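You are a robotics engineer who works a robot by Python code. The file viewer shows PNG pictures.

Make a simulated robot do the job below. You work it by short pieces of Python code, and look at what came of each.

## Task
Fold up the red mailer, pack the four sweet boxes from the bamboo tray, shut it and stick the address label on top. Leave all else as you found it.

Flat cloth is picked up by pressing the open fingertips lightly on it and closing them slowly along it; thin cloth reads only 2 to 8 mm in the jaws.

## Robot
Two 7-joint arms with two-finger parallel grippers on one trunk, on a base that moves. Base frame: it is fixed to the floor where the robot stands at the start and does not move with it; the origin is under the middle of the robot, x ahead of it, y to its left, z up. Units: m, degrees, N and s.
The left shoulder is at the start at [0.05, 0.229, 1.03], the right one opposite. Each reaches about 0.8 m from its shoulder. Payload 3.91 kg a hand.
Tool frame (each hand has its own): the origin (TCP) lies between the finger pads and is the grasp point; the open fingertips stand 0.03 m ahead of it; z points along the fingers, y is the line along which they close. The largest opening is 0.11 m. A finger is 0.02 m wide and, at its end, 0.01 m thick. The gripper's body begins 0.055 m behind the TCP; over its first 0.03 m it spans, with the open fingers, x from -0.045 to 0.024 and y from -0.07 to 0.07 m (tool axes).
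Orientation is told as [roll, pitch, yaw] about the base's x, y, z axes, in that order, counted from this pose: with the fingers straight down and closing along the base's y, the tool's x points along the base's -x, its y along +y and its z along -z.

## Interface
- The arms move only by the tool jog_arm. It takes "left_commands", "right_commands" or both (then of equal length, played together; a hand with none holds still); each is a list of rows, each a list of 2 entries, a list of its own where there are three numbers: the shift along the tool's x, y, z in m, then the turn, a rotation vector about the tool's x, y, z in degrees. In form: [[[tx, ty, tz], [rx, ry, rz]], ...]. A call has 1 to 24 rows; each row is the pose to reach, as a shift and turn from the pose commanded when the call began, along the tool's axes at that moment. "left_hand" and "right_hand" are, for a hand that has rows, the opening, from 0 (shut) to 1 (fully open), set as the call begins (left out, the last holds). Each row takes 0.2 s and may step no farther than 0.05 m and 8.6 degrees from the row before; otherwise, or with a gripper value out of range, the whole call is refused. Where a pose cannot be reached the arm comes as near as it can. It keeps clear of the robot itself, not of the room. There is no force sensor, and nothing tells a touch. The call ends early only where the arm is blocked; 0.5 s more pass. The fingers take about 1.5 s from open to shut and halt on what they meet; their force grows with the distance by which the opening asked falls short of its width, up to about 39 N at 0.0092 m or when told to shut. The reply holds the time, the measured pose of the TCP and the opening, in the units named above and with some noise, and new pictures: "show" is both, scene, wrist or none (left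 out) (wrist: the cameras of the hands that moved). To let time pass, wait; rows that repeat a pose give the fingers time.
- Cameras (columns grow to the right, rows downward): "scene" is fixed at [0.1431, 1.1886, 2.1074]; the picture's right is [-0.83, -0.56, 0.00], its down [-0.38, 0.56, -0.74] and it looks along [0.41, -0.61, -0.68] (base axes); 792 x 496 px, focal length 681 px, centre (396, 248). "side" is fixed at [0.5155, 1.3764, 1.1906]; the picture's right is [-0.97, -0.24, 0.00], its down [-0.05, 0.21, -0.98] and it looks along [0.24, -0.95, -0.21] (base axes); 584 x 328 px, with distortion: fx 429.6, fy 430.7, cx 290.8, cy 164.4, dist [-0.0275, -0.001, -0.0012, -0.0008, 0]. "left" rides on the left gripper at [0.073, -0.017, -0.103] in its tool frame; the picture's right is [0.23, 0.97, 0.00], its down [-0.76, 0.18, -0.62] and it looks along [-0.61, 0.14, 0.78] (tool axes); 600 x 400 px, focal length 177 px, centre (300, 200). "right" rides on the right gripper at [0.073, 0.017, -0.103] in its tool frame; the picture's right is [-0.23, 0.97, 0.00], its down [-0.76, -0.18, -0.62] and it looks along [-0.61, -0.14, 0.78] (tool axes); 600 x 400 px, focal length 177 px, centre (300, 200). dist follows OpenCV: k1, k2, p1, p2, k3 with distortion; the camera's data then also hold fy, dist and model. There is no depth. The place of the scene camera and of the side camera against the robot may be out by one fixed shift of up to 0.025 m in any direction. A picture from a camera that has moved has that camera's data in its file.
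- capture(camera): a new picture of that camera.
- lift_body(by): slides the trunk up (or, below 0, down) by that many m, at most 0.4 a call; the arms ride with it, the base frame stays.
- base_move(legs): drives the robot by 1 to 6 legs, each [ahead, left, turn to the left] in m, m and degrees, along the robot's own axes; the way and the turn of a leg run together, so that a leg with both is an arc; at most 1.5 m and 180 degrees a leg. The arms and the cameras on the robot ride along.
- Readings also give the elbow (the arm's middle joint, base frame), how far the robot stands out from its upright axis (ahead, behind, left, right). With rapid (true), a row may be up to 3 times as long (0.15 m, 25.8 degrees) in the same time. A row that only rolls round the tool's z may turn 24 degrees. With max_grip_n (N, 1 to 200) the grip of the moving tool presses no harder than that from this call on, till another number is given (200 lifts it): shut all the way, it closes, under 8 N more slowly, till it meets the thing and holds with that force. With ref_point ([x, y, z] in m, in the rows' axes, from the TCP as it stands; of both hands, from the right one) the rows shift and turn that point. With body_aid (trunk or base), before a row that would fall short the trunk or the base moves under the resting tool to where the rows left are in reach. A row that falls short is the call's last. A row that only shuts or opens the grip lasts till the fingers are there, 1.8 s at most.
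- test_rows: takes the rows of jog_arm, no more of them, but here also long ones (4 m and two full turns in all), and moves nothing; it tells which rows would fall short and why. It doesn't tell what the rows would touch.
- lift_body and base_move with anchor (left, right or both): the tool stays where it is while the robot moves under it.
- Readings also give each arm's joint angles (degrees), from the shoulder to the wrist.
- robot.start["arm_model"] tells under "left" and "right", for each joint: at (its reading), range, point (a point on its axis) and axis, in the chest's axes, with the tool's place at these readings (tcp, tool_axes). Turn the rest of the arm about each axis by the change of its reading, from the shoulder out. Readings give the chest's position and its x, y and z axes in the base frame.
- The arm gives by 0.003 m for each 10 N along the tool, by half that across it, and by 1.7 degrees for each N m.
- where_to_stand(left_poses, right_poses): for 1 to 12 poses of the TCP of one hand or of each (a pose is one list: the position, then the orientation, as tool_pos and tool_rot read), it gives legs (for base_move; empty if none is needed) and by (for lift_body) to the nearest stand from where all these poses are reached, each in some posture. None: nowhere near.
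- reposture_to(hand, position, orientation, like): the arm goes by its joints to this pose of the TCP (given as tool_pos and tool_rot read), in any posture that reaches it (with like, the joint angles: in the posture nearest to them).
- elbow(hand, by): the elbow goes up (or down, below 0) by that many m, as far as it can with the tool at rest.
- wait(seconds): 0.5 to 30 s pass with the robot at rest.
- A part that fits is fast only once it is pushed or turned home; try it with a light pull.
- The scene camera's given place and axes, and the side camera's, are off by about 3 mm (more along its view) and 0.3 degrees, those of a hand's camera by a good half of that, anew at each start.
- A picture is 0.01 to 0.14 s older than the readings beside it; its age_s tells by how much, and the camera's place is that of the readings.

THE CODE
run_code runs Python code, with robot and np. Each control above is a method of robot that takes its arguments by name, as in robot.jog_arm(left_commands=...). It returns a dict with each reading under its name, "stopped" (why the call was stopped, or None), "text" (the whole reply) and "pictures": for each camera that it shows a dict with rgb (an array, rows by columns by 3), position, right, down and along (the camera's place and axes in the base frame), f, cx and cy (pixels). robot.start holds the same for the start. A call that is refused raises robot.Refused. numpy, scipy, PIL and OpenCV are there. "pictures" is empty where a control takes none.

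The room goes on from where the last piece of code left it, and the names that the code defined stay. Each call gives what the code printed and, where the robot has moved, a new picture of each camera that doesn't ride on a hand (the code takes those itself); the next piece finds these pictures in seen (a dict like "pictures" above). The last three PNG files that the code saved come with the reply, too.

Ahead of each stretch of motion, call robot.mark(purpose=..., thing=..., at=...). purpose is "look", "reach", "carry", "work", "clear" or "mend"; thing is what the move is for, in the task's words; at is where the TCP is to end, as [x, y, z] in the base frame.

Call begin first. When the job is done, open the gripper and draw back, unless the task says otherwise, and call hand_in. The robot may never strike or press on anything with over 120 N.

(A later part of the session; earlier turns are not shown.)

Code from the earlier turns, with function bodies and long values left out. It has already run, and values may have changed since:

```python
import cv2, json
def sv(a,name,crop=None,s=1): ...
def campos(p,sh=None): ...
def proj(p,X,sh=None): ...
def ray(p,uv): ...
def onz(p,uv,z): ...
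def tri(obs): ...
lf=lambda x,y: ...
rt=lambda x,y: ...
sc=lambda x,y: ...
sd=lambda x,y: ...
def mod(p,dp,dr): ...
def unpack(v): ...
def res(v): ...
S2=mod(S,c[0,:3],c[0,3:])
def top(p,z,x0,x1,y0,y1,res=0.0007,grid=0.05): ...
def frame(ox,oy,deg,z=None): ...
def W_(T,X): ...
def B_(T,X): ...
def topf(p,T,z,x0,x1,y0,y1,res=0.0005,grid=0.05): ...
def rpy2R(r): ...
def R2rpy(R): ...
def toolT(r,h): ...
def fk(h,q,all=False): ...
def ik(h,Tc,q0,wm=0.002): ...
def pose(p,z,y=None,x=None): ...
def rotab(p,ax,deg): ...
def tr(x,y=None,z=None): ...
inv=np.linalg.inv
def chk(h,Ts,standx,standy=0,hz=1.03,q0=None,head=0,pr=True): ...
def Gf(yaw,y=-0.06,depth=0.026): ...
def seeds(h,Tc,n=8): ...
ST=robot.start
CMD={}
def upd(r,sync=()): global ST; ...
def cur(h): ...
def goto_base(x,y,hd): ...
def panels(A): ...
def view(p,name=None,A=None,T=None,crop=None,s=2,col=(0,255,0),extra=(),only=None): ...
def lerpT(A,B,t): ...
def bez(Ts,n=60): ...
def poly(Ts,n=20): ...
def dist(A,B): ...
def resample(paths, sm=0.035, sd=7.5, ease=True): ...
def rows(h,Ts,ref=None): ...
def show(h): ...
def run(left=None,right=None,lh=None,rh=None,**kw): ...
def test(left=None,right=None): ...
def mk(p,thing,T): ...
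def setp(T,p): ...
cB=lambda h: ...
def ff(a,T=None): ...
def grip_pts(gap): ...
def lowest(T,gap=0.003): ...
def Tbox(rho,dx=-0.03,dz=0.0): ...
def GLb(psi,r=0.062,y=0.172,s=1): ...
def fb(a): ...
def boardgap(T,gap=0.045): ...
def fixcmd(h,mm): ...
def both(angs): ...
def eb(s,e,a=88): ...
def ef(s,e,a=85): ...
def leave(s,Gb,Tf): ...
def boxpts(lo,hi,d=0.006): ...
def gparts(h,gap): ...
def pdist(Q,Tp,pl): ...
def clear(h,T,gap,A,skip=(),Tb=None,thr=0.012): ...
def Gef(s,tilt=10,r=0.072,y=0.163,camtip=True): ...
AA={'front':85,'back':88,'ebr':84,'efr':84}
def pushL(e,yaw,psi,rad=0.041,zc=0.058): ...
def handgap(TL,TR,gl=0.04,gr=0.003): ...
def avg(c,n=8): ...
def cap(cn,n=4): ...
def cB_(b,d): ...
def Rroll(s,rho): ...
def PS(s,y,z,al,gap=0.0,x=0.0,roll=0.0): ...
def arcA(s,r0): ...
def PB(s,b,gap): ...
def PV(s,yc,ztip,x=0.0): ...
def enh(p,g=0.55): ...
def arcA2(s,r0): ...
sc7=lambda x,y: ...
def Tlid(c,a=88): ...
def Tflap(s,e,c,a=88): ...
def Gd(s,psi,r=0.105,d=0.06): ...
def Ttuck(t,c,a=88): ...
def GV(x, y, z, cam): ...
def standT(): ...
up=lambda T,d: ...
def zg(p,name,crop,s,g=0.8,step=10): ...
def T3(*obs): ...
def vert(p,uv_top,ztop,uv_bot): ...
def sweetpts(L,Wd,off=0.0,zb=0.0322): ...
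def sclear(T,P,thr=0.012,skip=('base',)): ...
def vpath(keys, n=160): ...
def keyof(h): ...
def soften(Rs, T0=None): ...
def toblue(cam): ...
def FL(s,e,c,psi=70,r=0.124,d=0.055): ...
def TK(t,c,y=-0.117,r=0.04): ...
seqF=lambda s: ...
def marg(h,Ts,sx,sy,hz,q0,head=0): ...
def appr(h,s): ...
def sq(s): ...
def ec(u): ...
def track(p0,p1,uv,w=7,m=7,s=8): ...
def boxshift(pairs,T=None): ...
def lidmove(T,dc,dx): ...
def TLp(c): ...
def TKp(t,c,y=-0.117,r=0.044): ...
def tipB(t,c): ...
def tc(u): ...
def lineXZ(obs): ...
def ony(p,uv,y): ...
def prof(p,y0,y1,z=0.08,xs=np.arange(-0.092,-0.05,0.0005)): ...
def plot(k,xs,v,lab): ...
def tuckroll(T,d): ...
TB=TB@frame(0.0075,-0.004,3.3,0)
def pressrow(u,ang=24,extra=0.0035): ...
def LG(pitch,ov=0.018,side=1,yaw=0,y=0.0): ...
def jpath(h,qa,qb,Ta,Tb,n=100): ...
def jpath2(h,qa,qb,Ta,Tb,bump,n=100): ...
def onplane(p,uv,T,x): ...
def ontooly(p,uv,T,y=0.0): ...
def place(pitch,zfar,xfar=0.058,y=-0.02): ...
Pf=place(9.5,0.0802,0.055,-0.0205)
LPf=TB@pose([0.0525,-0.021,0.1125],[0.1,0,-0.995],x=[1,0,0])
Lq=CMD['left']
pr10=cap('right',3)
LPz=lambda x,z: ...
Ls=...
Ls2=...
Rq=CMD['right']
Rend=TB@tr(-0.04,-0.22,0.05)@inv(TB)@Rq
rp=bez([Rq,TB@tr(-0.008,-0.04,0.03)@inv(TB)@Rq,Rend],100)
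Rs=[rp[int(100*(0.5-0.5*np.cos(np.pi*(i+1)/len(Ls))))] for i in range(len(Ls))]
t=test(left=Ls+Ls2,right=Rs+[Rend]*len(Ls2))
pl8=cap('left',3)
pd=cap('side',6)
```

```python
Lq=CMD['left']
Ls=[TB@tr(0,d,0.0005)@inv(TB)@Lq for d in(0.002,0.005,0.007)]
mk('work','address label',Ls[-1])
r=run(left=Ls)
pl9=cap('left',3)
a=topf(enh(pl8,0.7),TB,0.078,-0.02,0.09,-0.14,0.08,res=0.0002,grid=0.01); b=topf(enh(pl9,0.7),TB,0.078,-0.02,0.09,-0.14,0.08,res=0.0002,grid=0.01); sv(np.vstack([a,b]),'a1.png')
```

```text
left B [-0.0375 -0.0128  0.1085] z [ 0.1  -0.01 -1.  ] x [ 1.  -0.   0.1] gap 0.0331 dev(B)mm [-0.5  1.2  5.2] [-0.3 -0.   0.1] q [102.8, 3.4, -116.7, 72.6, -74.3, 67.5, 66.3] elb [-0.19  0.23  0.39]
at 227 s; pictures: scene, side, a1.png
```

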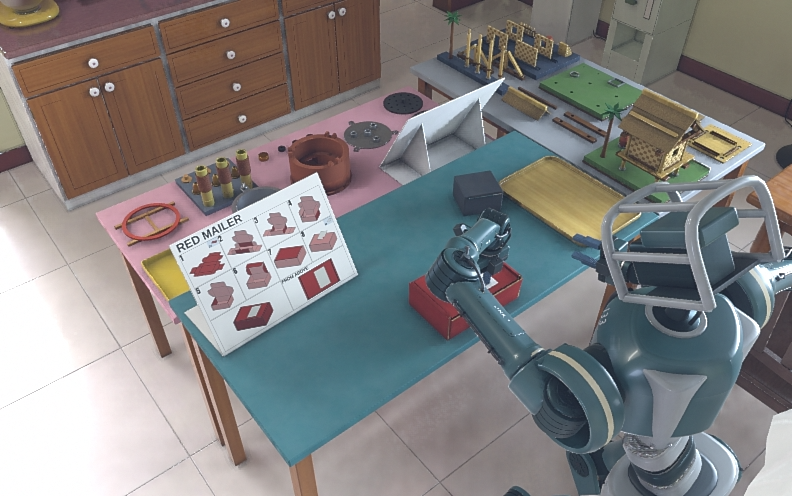

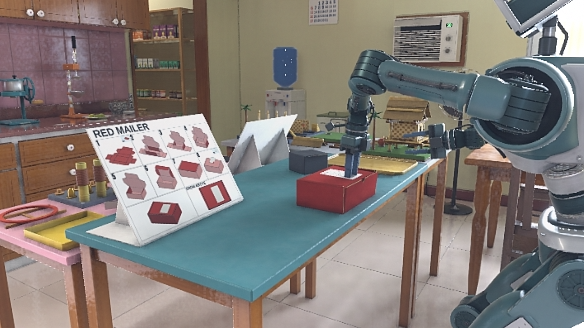

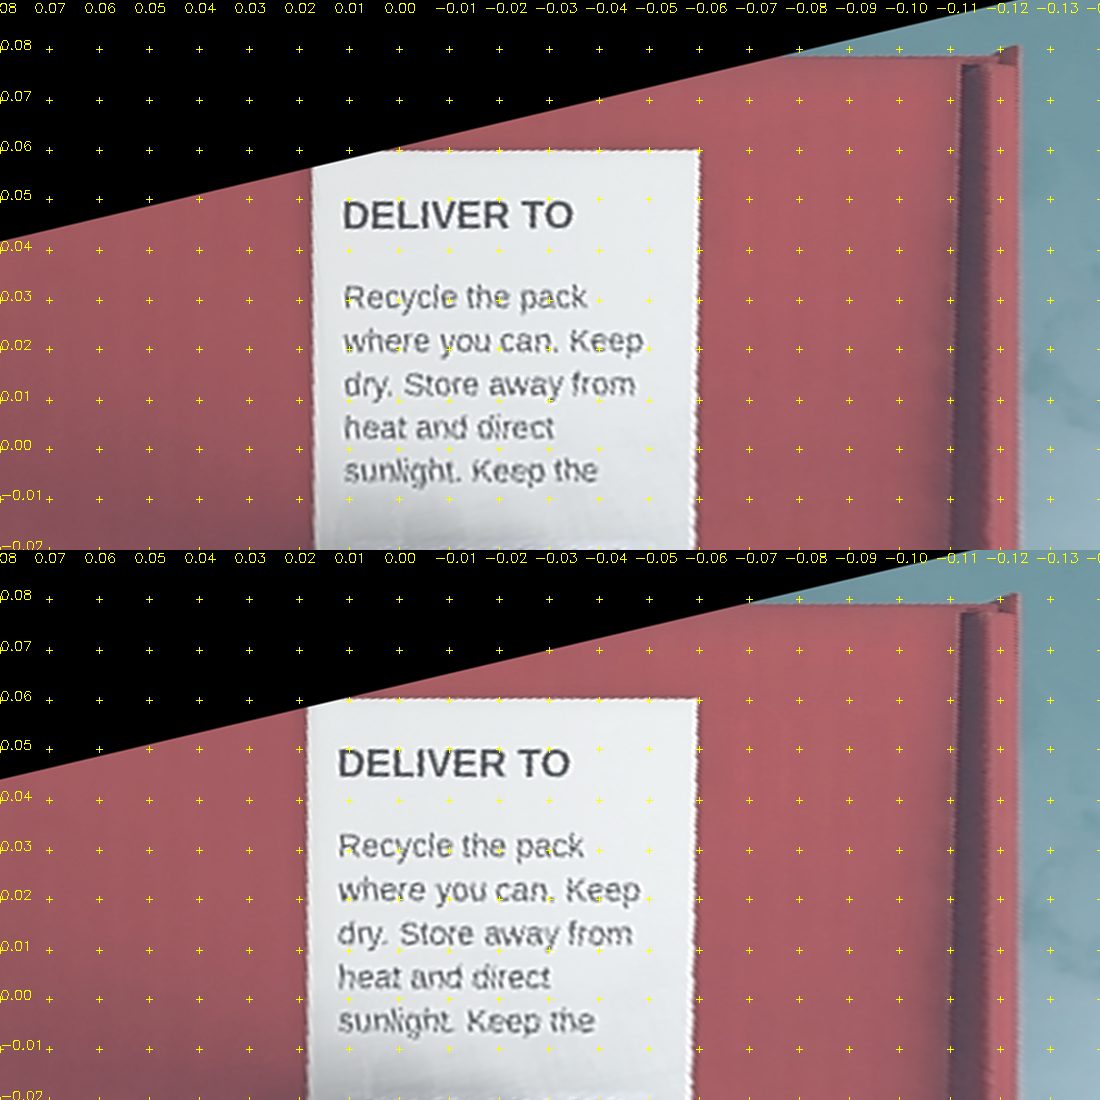

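```python
Lq=CMD['left']
r=run(left=[up(Lq,-0.003),up(Lq,-0.0055),up(Lq,-0.0055)])
pl10=cap('left',3); pr11=cap('right',3); sv(enh(pl10,0.7),'a1.png',s=2)
```

```text
left B [-0.0375 -0.0127  0.1081] z [ 0.1  -0.01 -0.99] x [ 0.99 -0.    0.1 ] gap 0.0331 dev(B)mm [-0.5  1.3 10.3] [-0.3  0.2  0.2] q [102.7, 3.3, -116.8, 72.5, -74.5, 67.4, 66.4] elb [-0.19  0.23  0.39]
at 227 s; pictures: scene, side, a1.png
```

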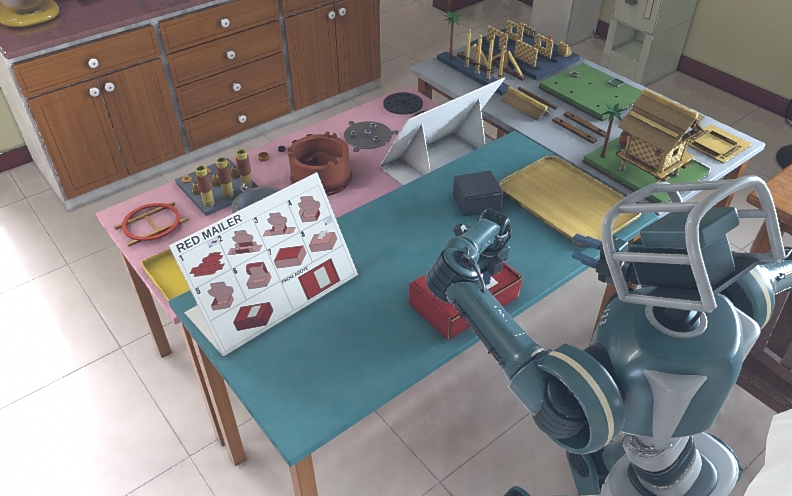

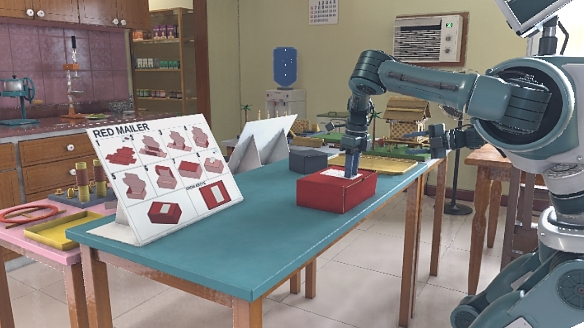

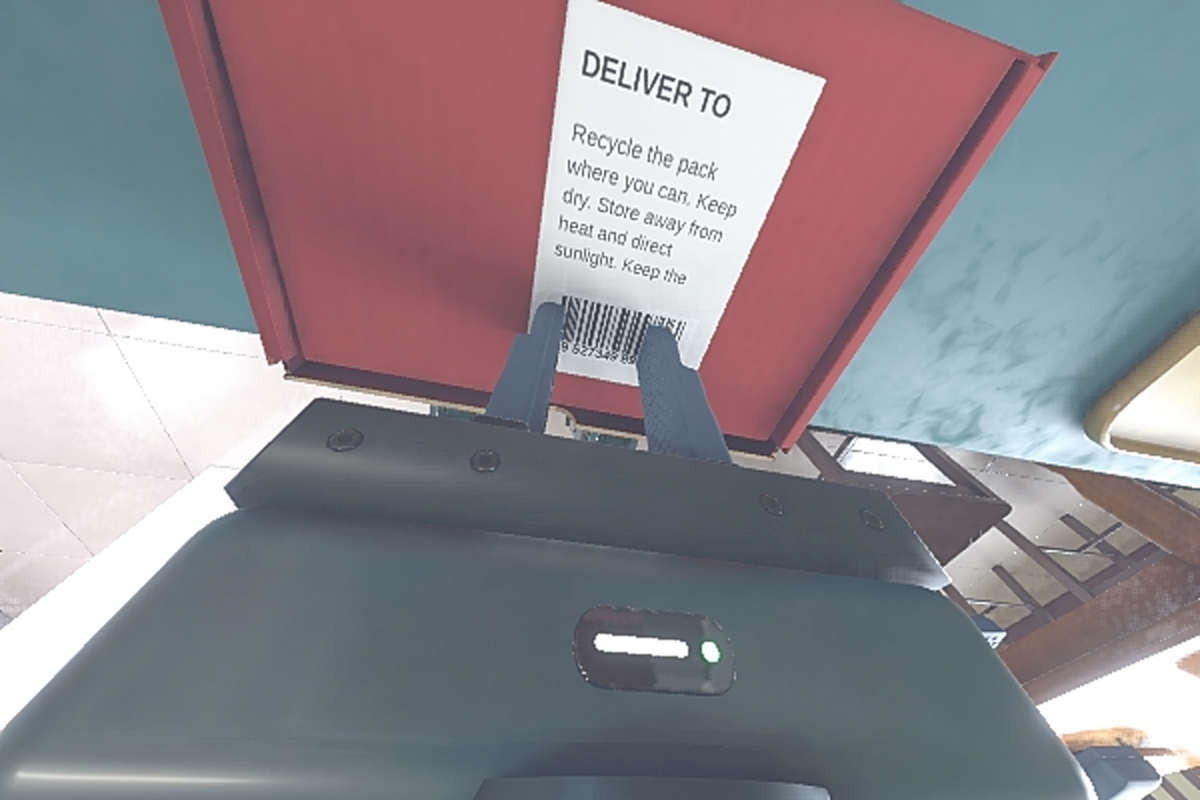

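```python
Lq=CMD['left']; Lend=TB@pose([-0.14,0.10,0.25],[0.1,0,-0.995],x=[1,0,0])
P=poly([Lq,up(Lq,0.015)],5)[:-1]+bez([up(Lq,0.015),up(Lq,0.10),Lend],40)
Ls,=resample([P],0.035,8)
t=test(left=Ls); assert 'every row' in t['text']
mk('clear','red mailer',Lend)
r=run(left=Ls[:2]); r=run(left=Ls[2:],lh=0.6)
pl11=cap('left',4); ps=cap('scene',6); pd=cap('side',6); pr12=cap('right',3)
sv(enh(pl11,0.7),'a1.png',s=2); sv(enh(ps,0.7),'a2.png',s=7,crop=(395,150,620,350)); sv(enh(pd,0.7),'a3.png',crop=(288,138,388,220),s=12)
```

```text
every row is in reach
left B [-0.0429 -0.0077  0.1479] z [ 0.1 -0.  -1. ] x [ 1.  -0.   0.1] gap 0.0332 dev(B)mm [-1.3  1.2  0.8] [-0.1 -0.   0.1] q [108.0, 5.3, -115.6, 75.7, -71.2, 70.2, 66.3] elb [-0.2   0.24  0.42]
left B [-0.1405  0.1031  0.2512] z [ 0.1 -0.  -1. ] x [ 1.  -0.   0.1] gap 0.0666 dev(B)mm [-0.5  3.1  1.2] [-0.1 -0.   0.1] q [126.8, 30.2, -112.8, 109.2, -66.4, 76.5, 72.7] elb [-0.27  0.38  0.49]
at 230 s; pictures: scene, side, a1.png, a2.png, a3.png
```

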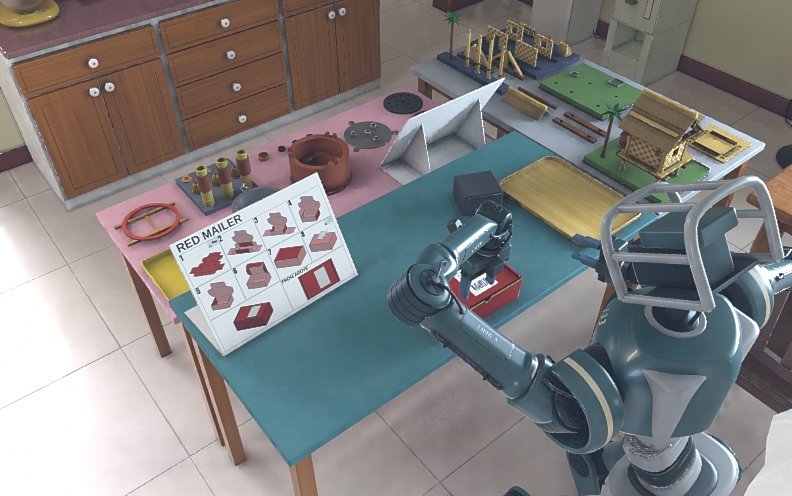

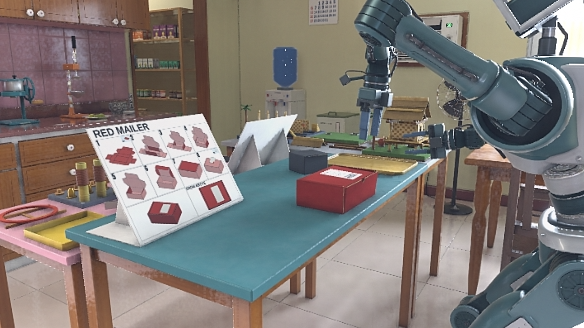

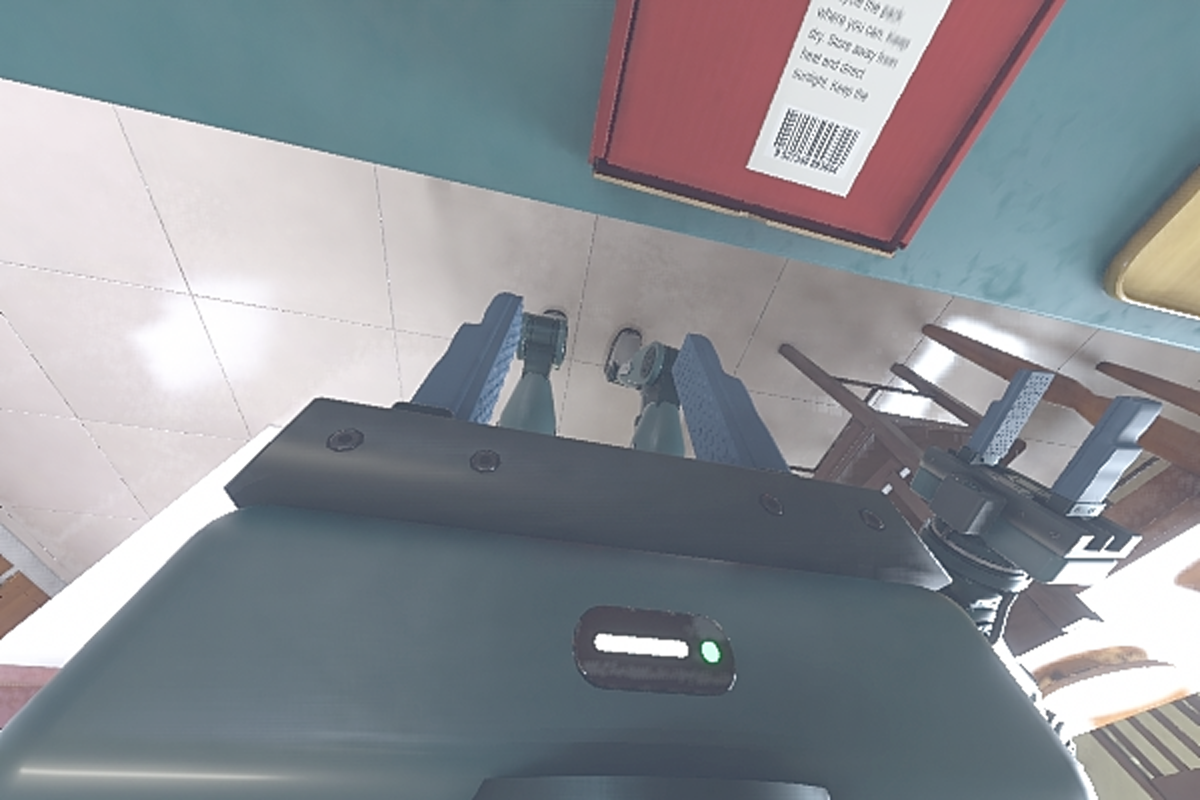

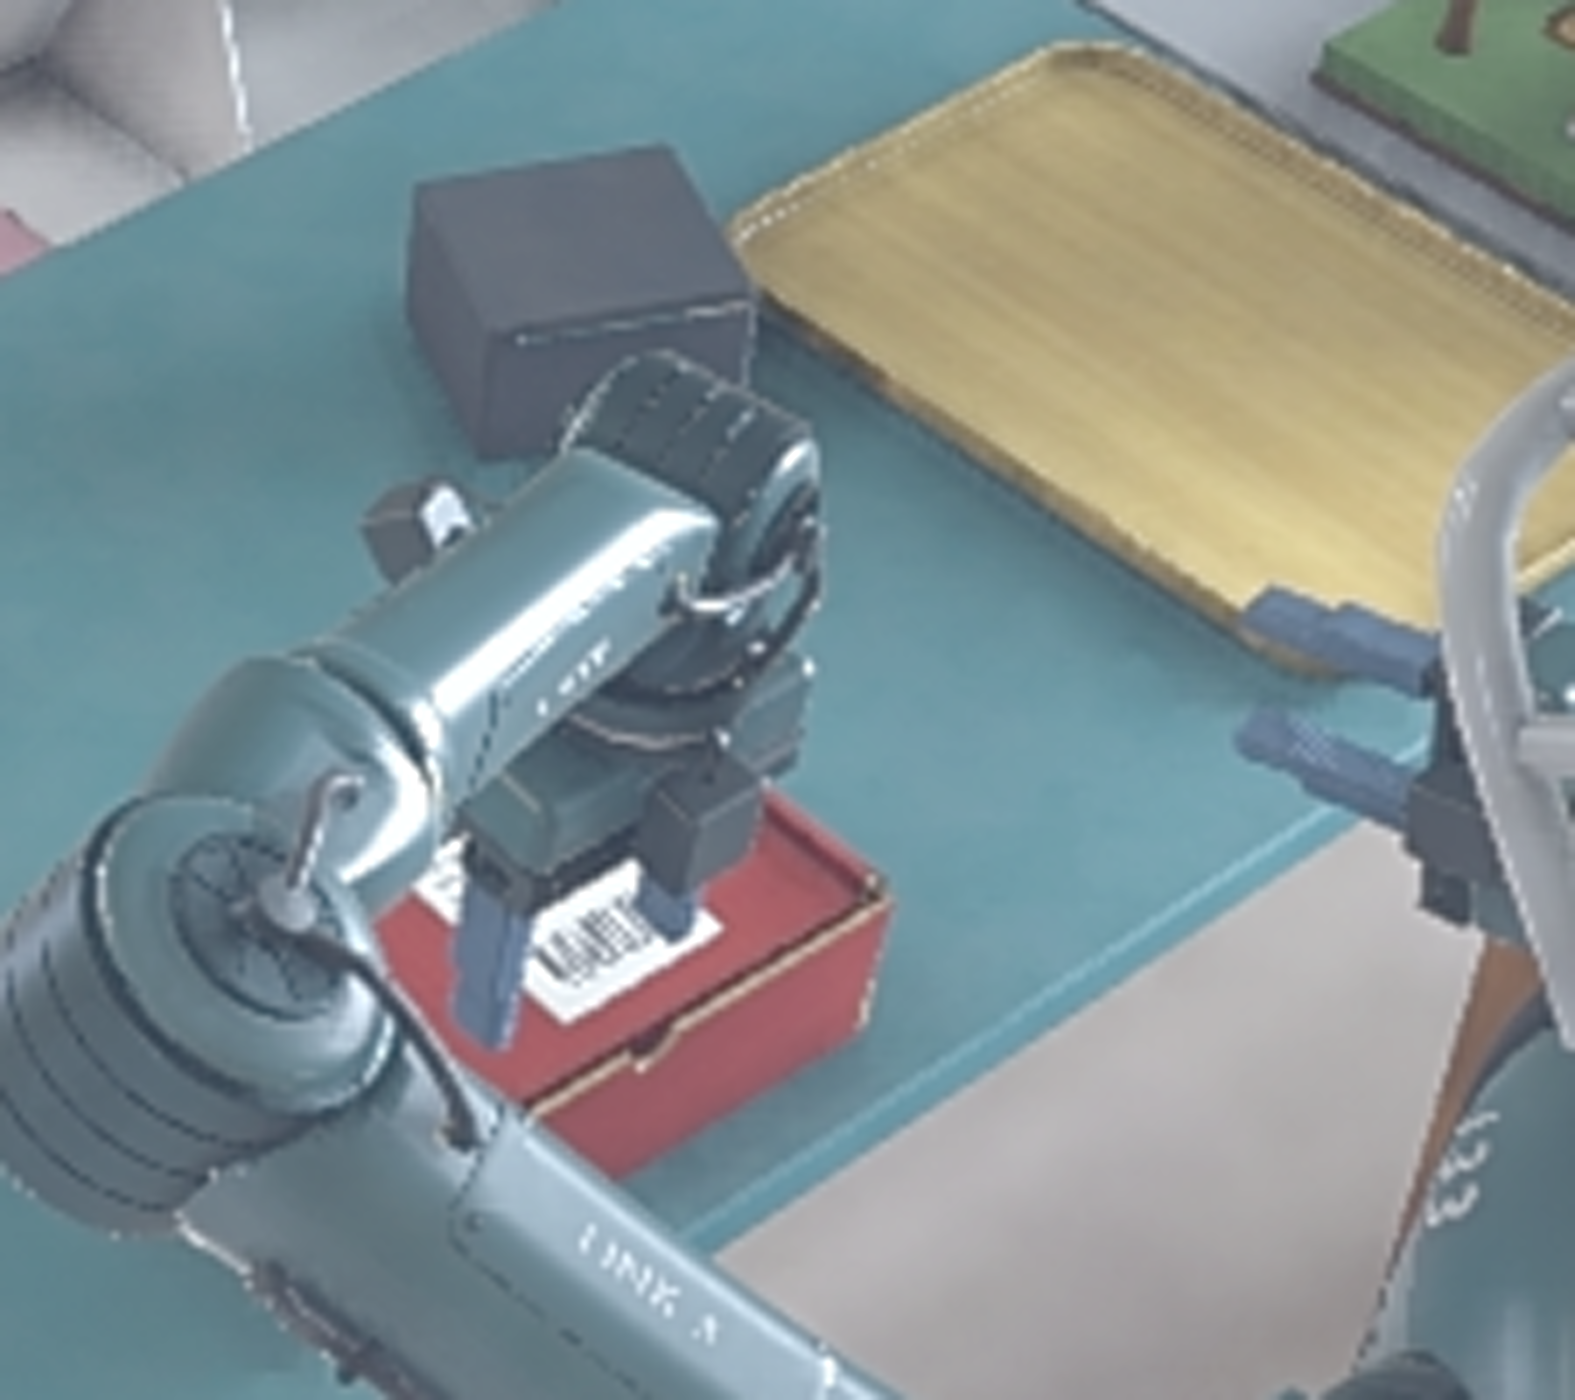

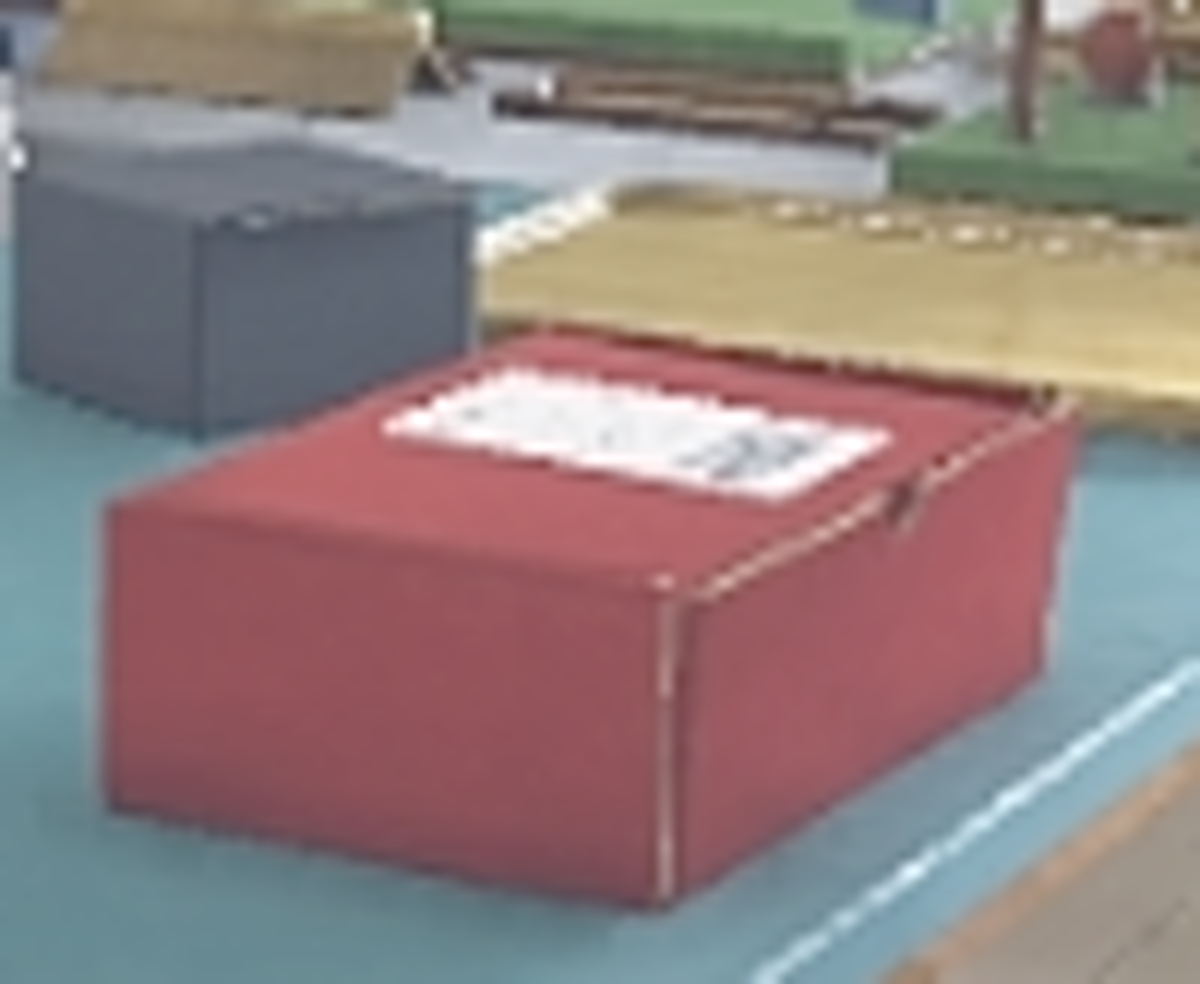

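```python
r=robot.wait(seconds=2); upd(r)
ps=cap('scene',6); pd2=cap('side',6); pl12=cap('left',4)
def dif(a,b):
    a=cv2.GaussianBlur(a.astype(np.float32),(0,0),1); b=cv2.GaussianBlur(b.astype(np.float32),(0,0),1)
    a*=np.median(b.reshape(-1,3)/(a.reshape(-1,3)+1),axis=0); return np.clip(np.abs(a-b).max(2)*4,0,255).astype(np.uint8)
sv(np.dstack([dif(S2['rgb'],ps['rgb'])]*3),'a1.png',s=1.5)
print('lid/label change in left cam',dif(pl11['rgb'],pl12['rgb'])[:130,290:540].mean())
print(ST['left_finger_gap'],ST['right_finger_gap'])
```

```text
lid/label change in left cam 11.747753846153847
0.0666 0.044
at 232 s; pictures: scene, side, a1.png
```

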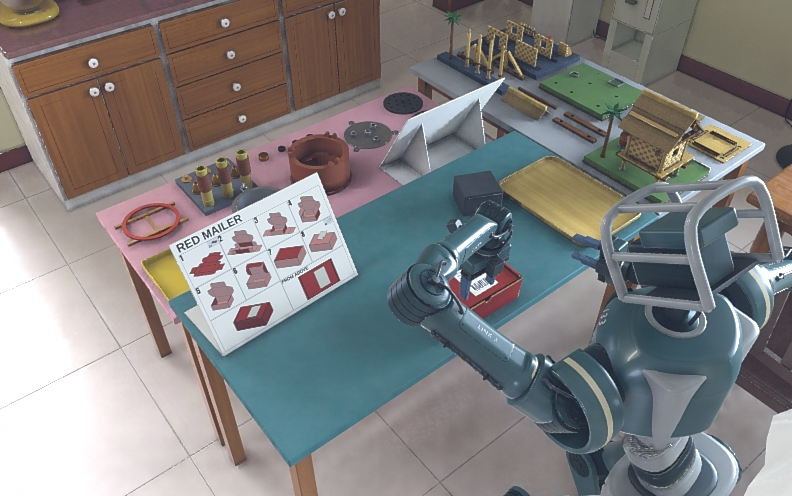

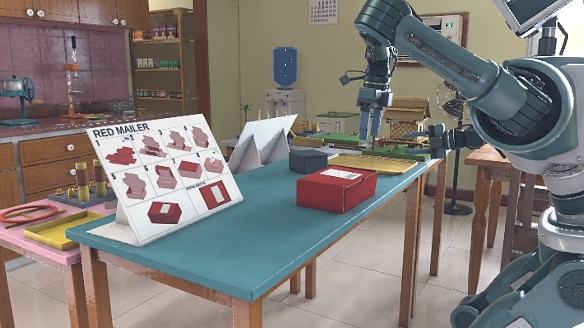

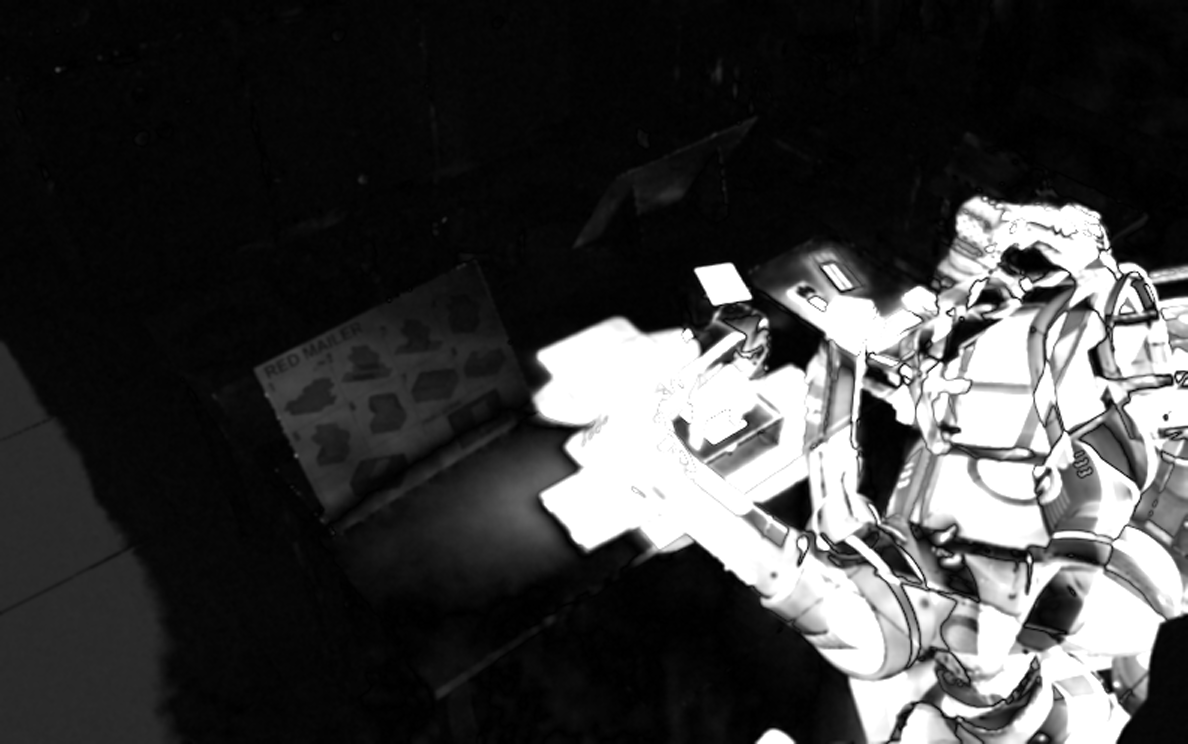

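Request:
hand_in()

```text
Handed in.
```

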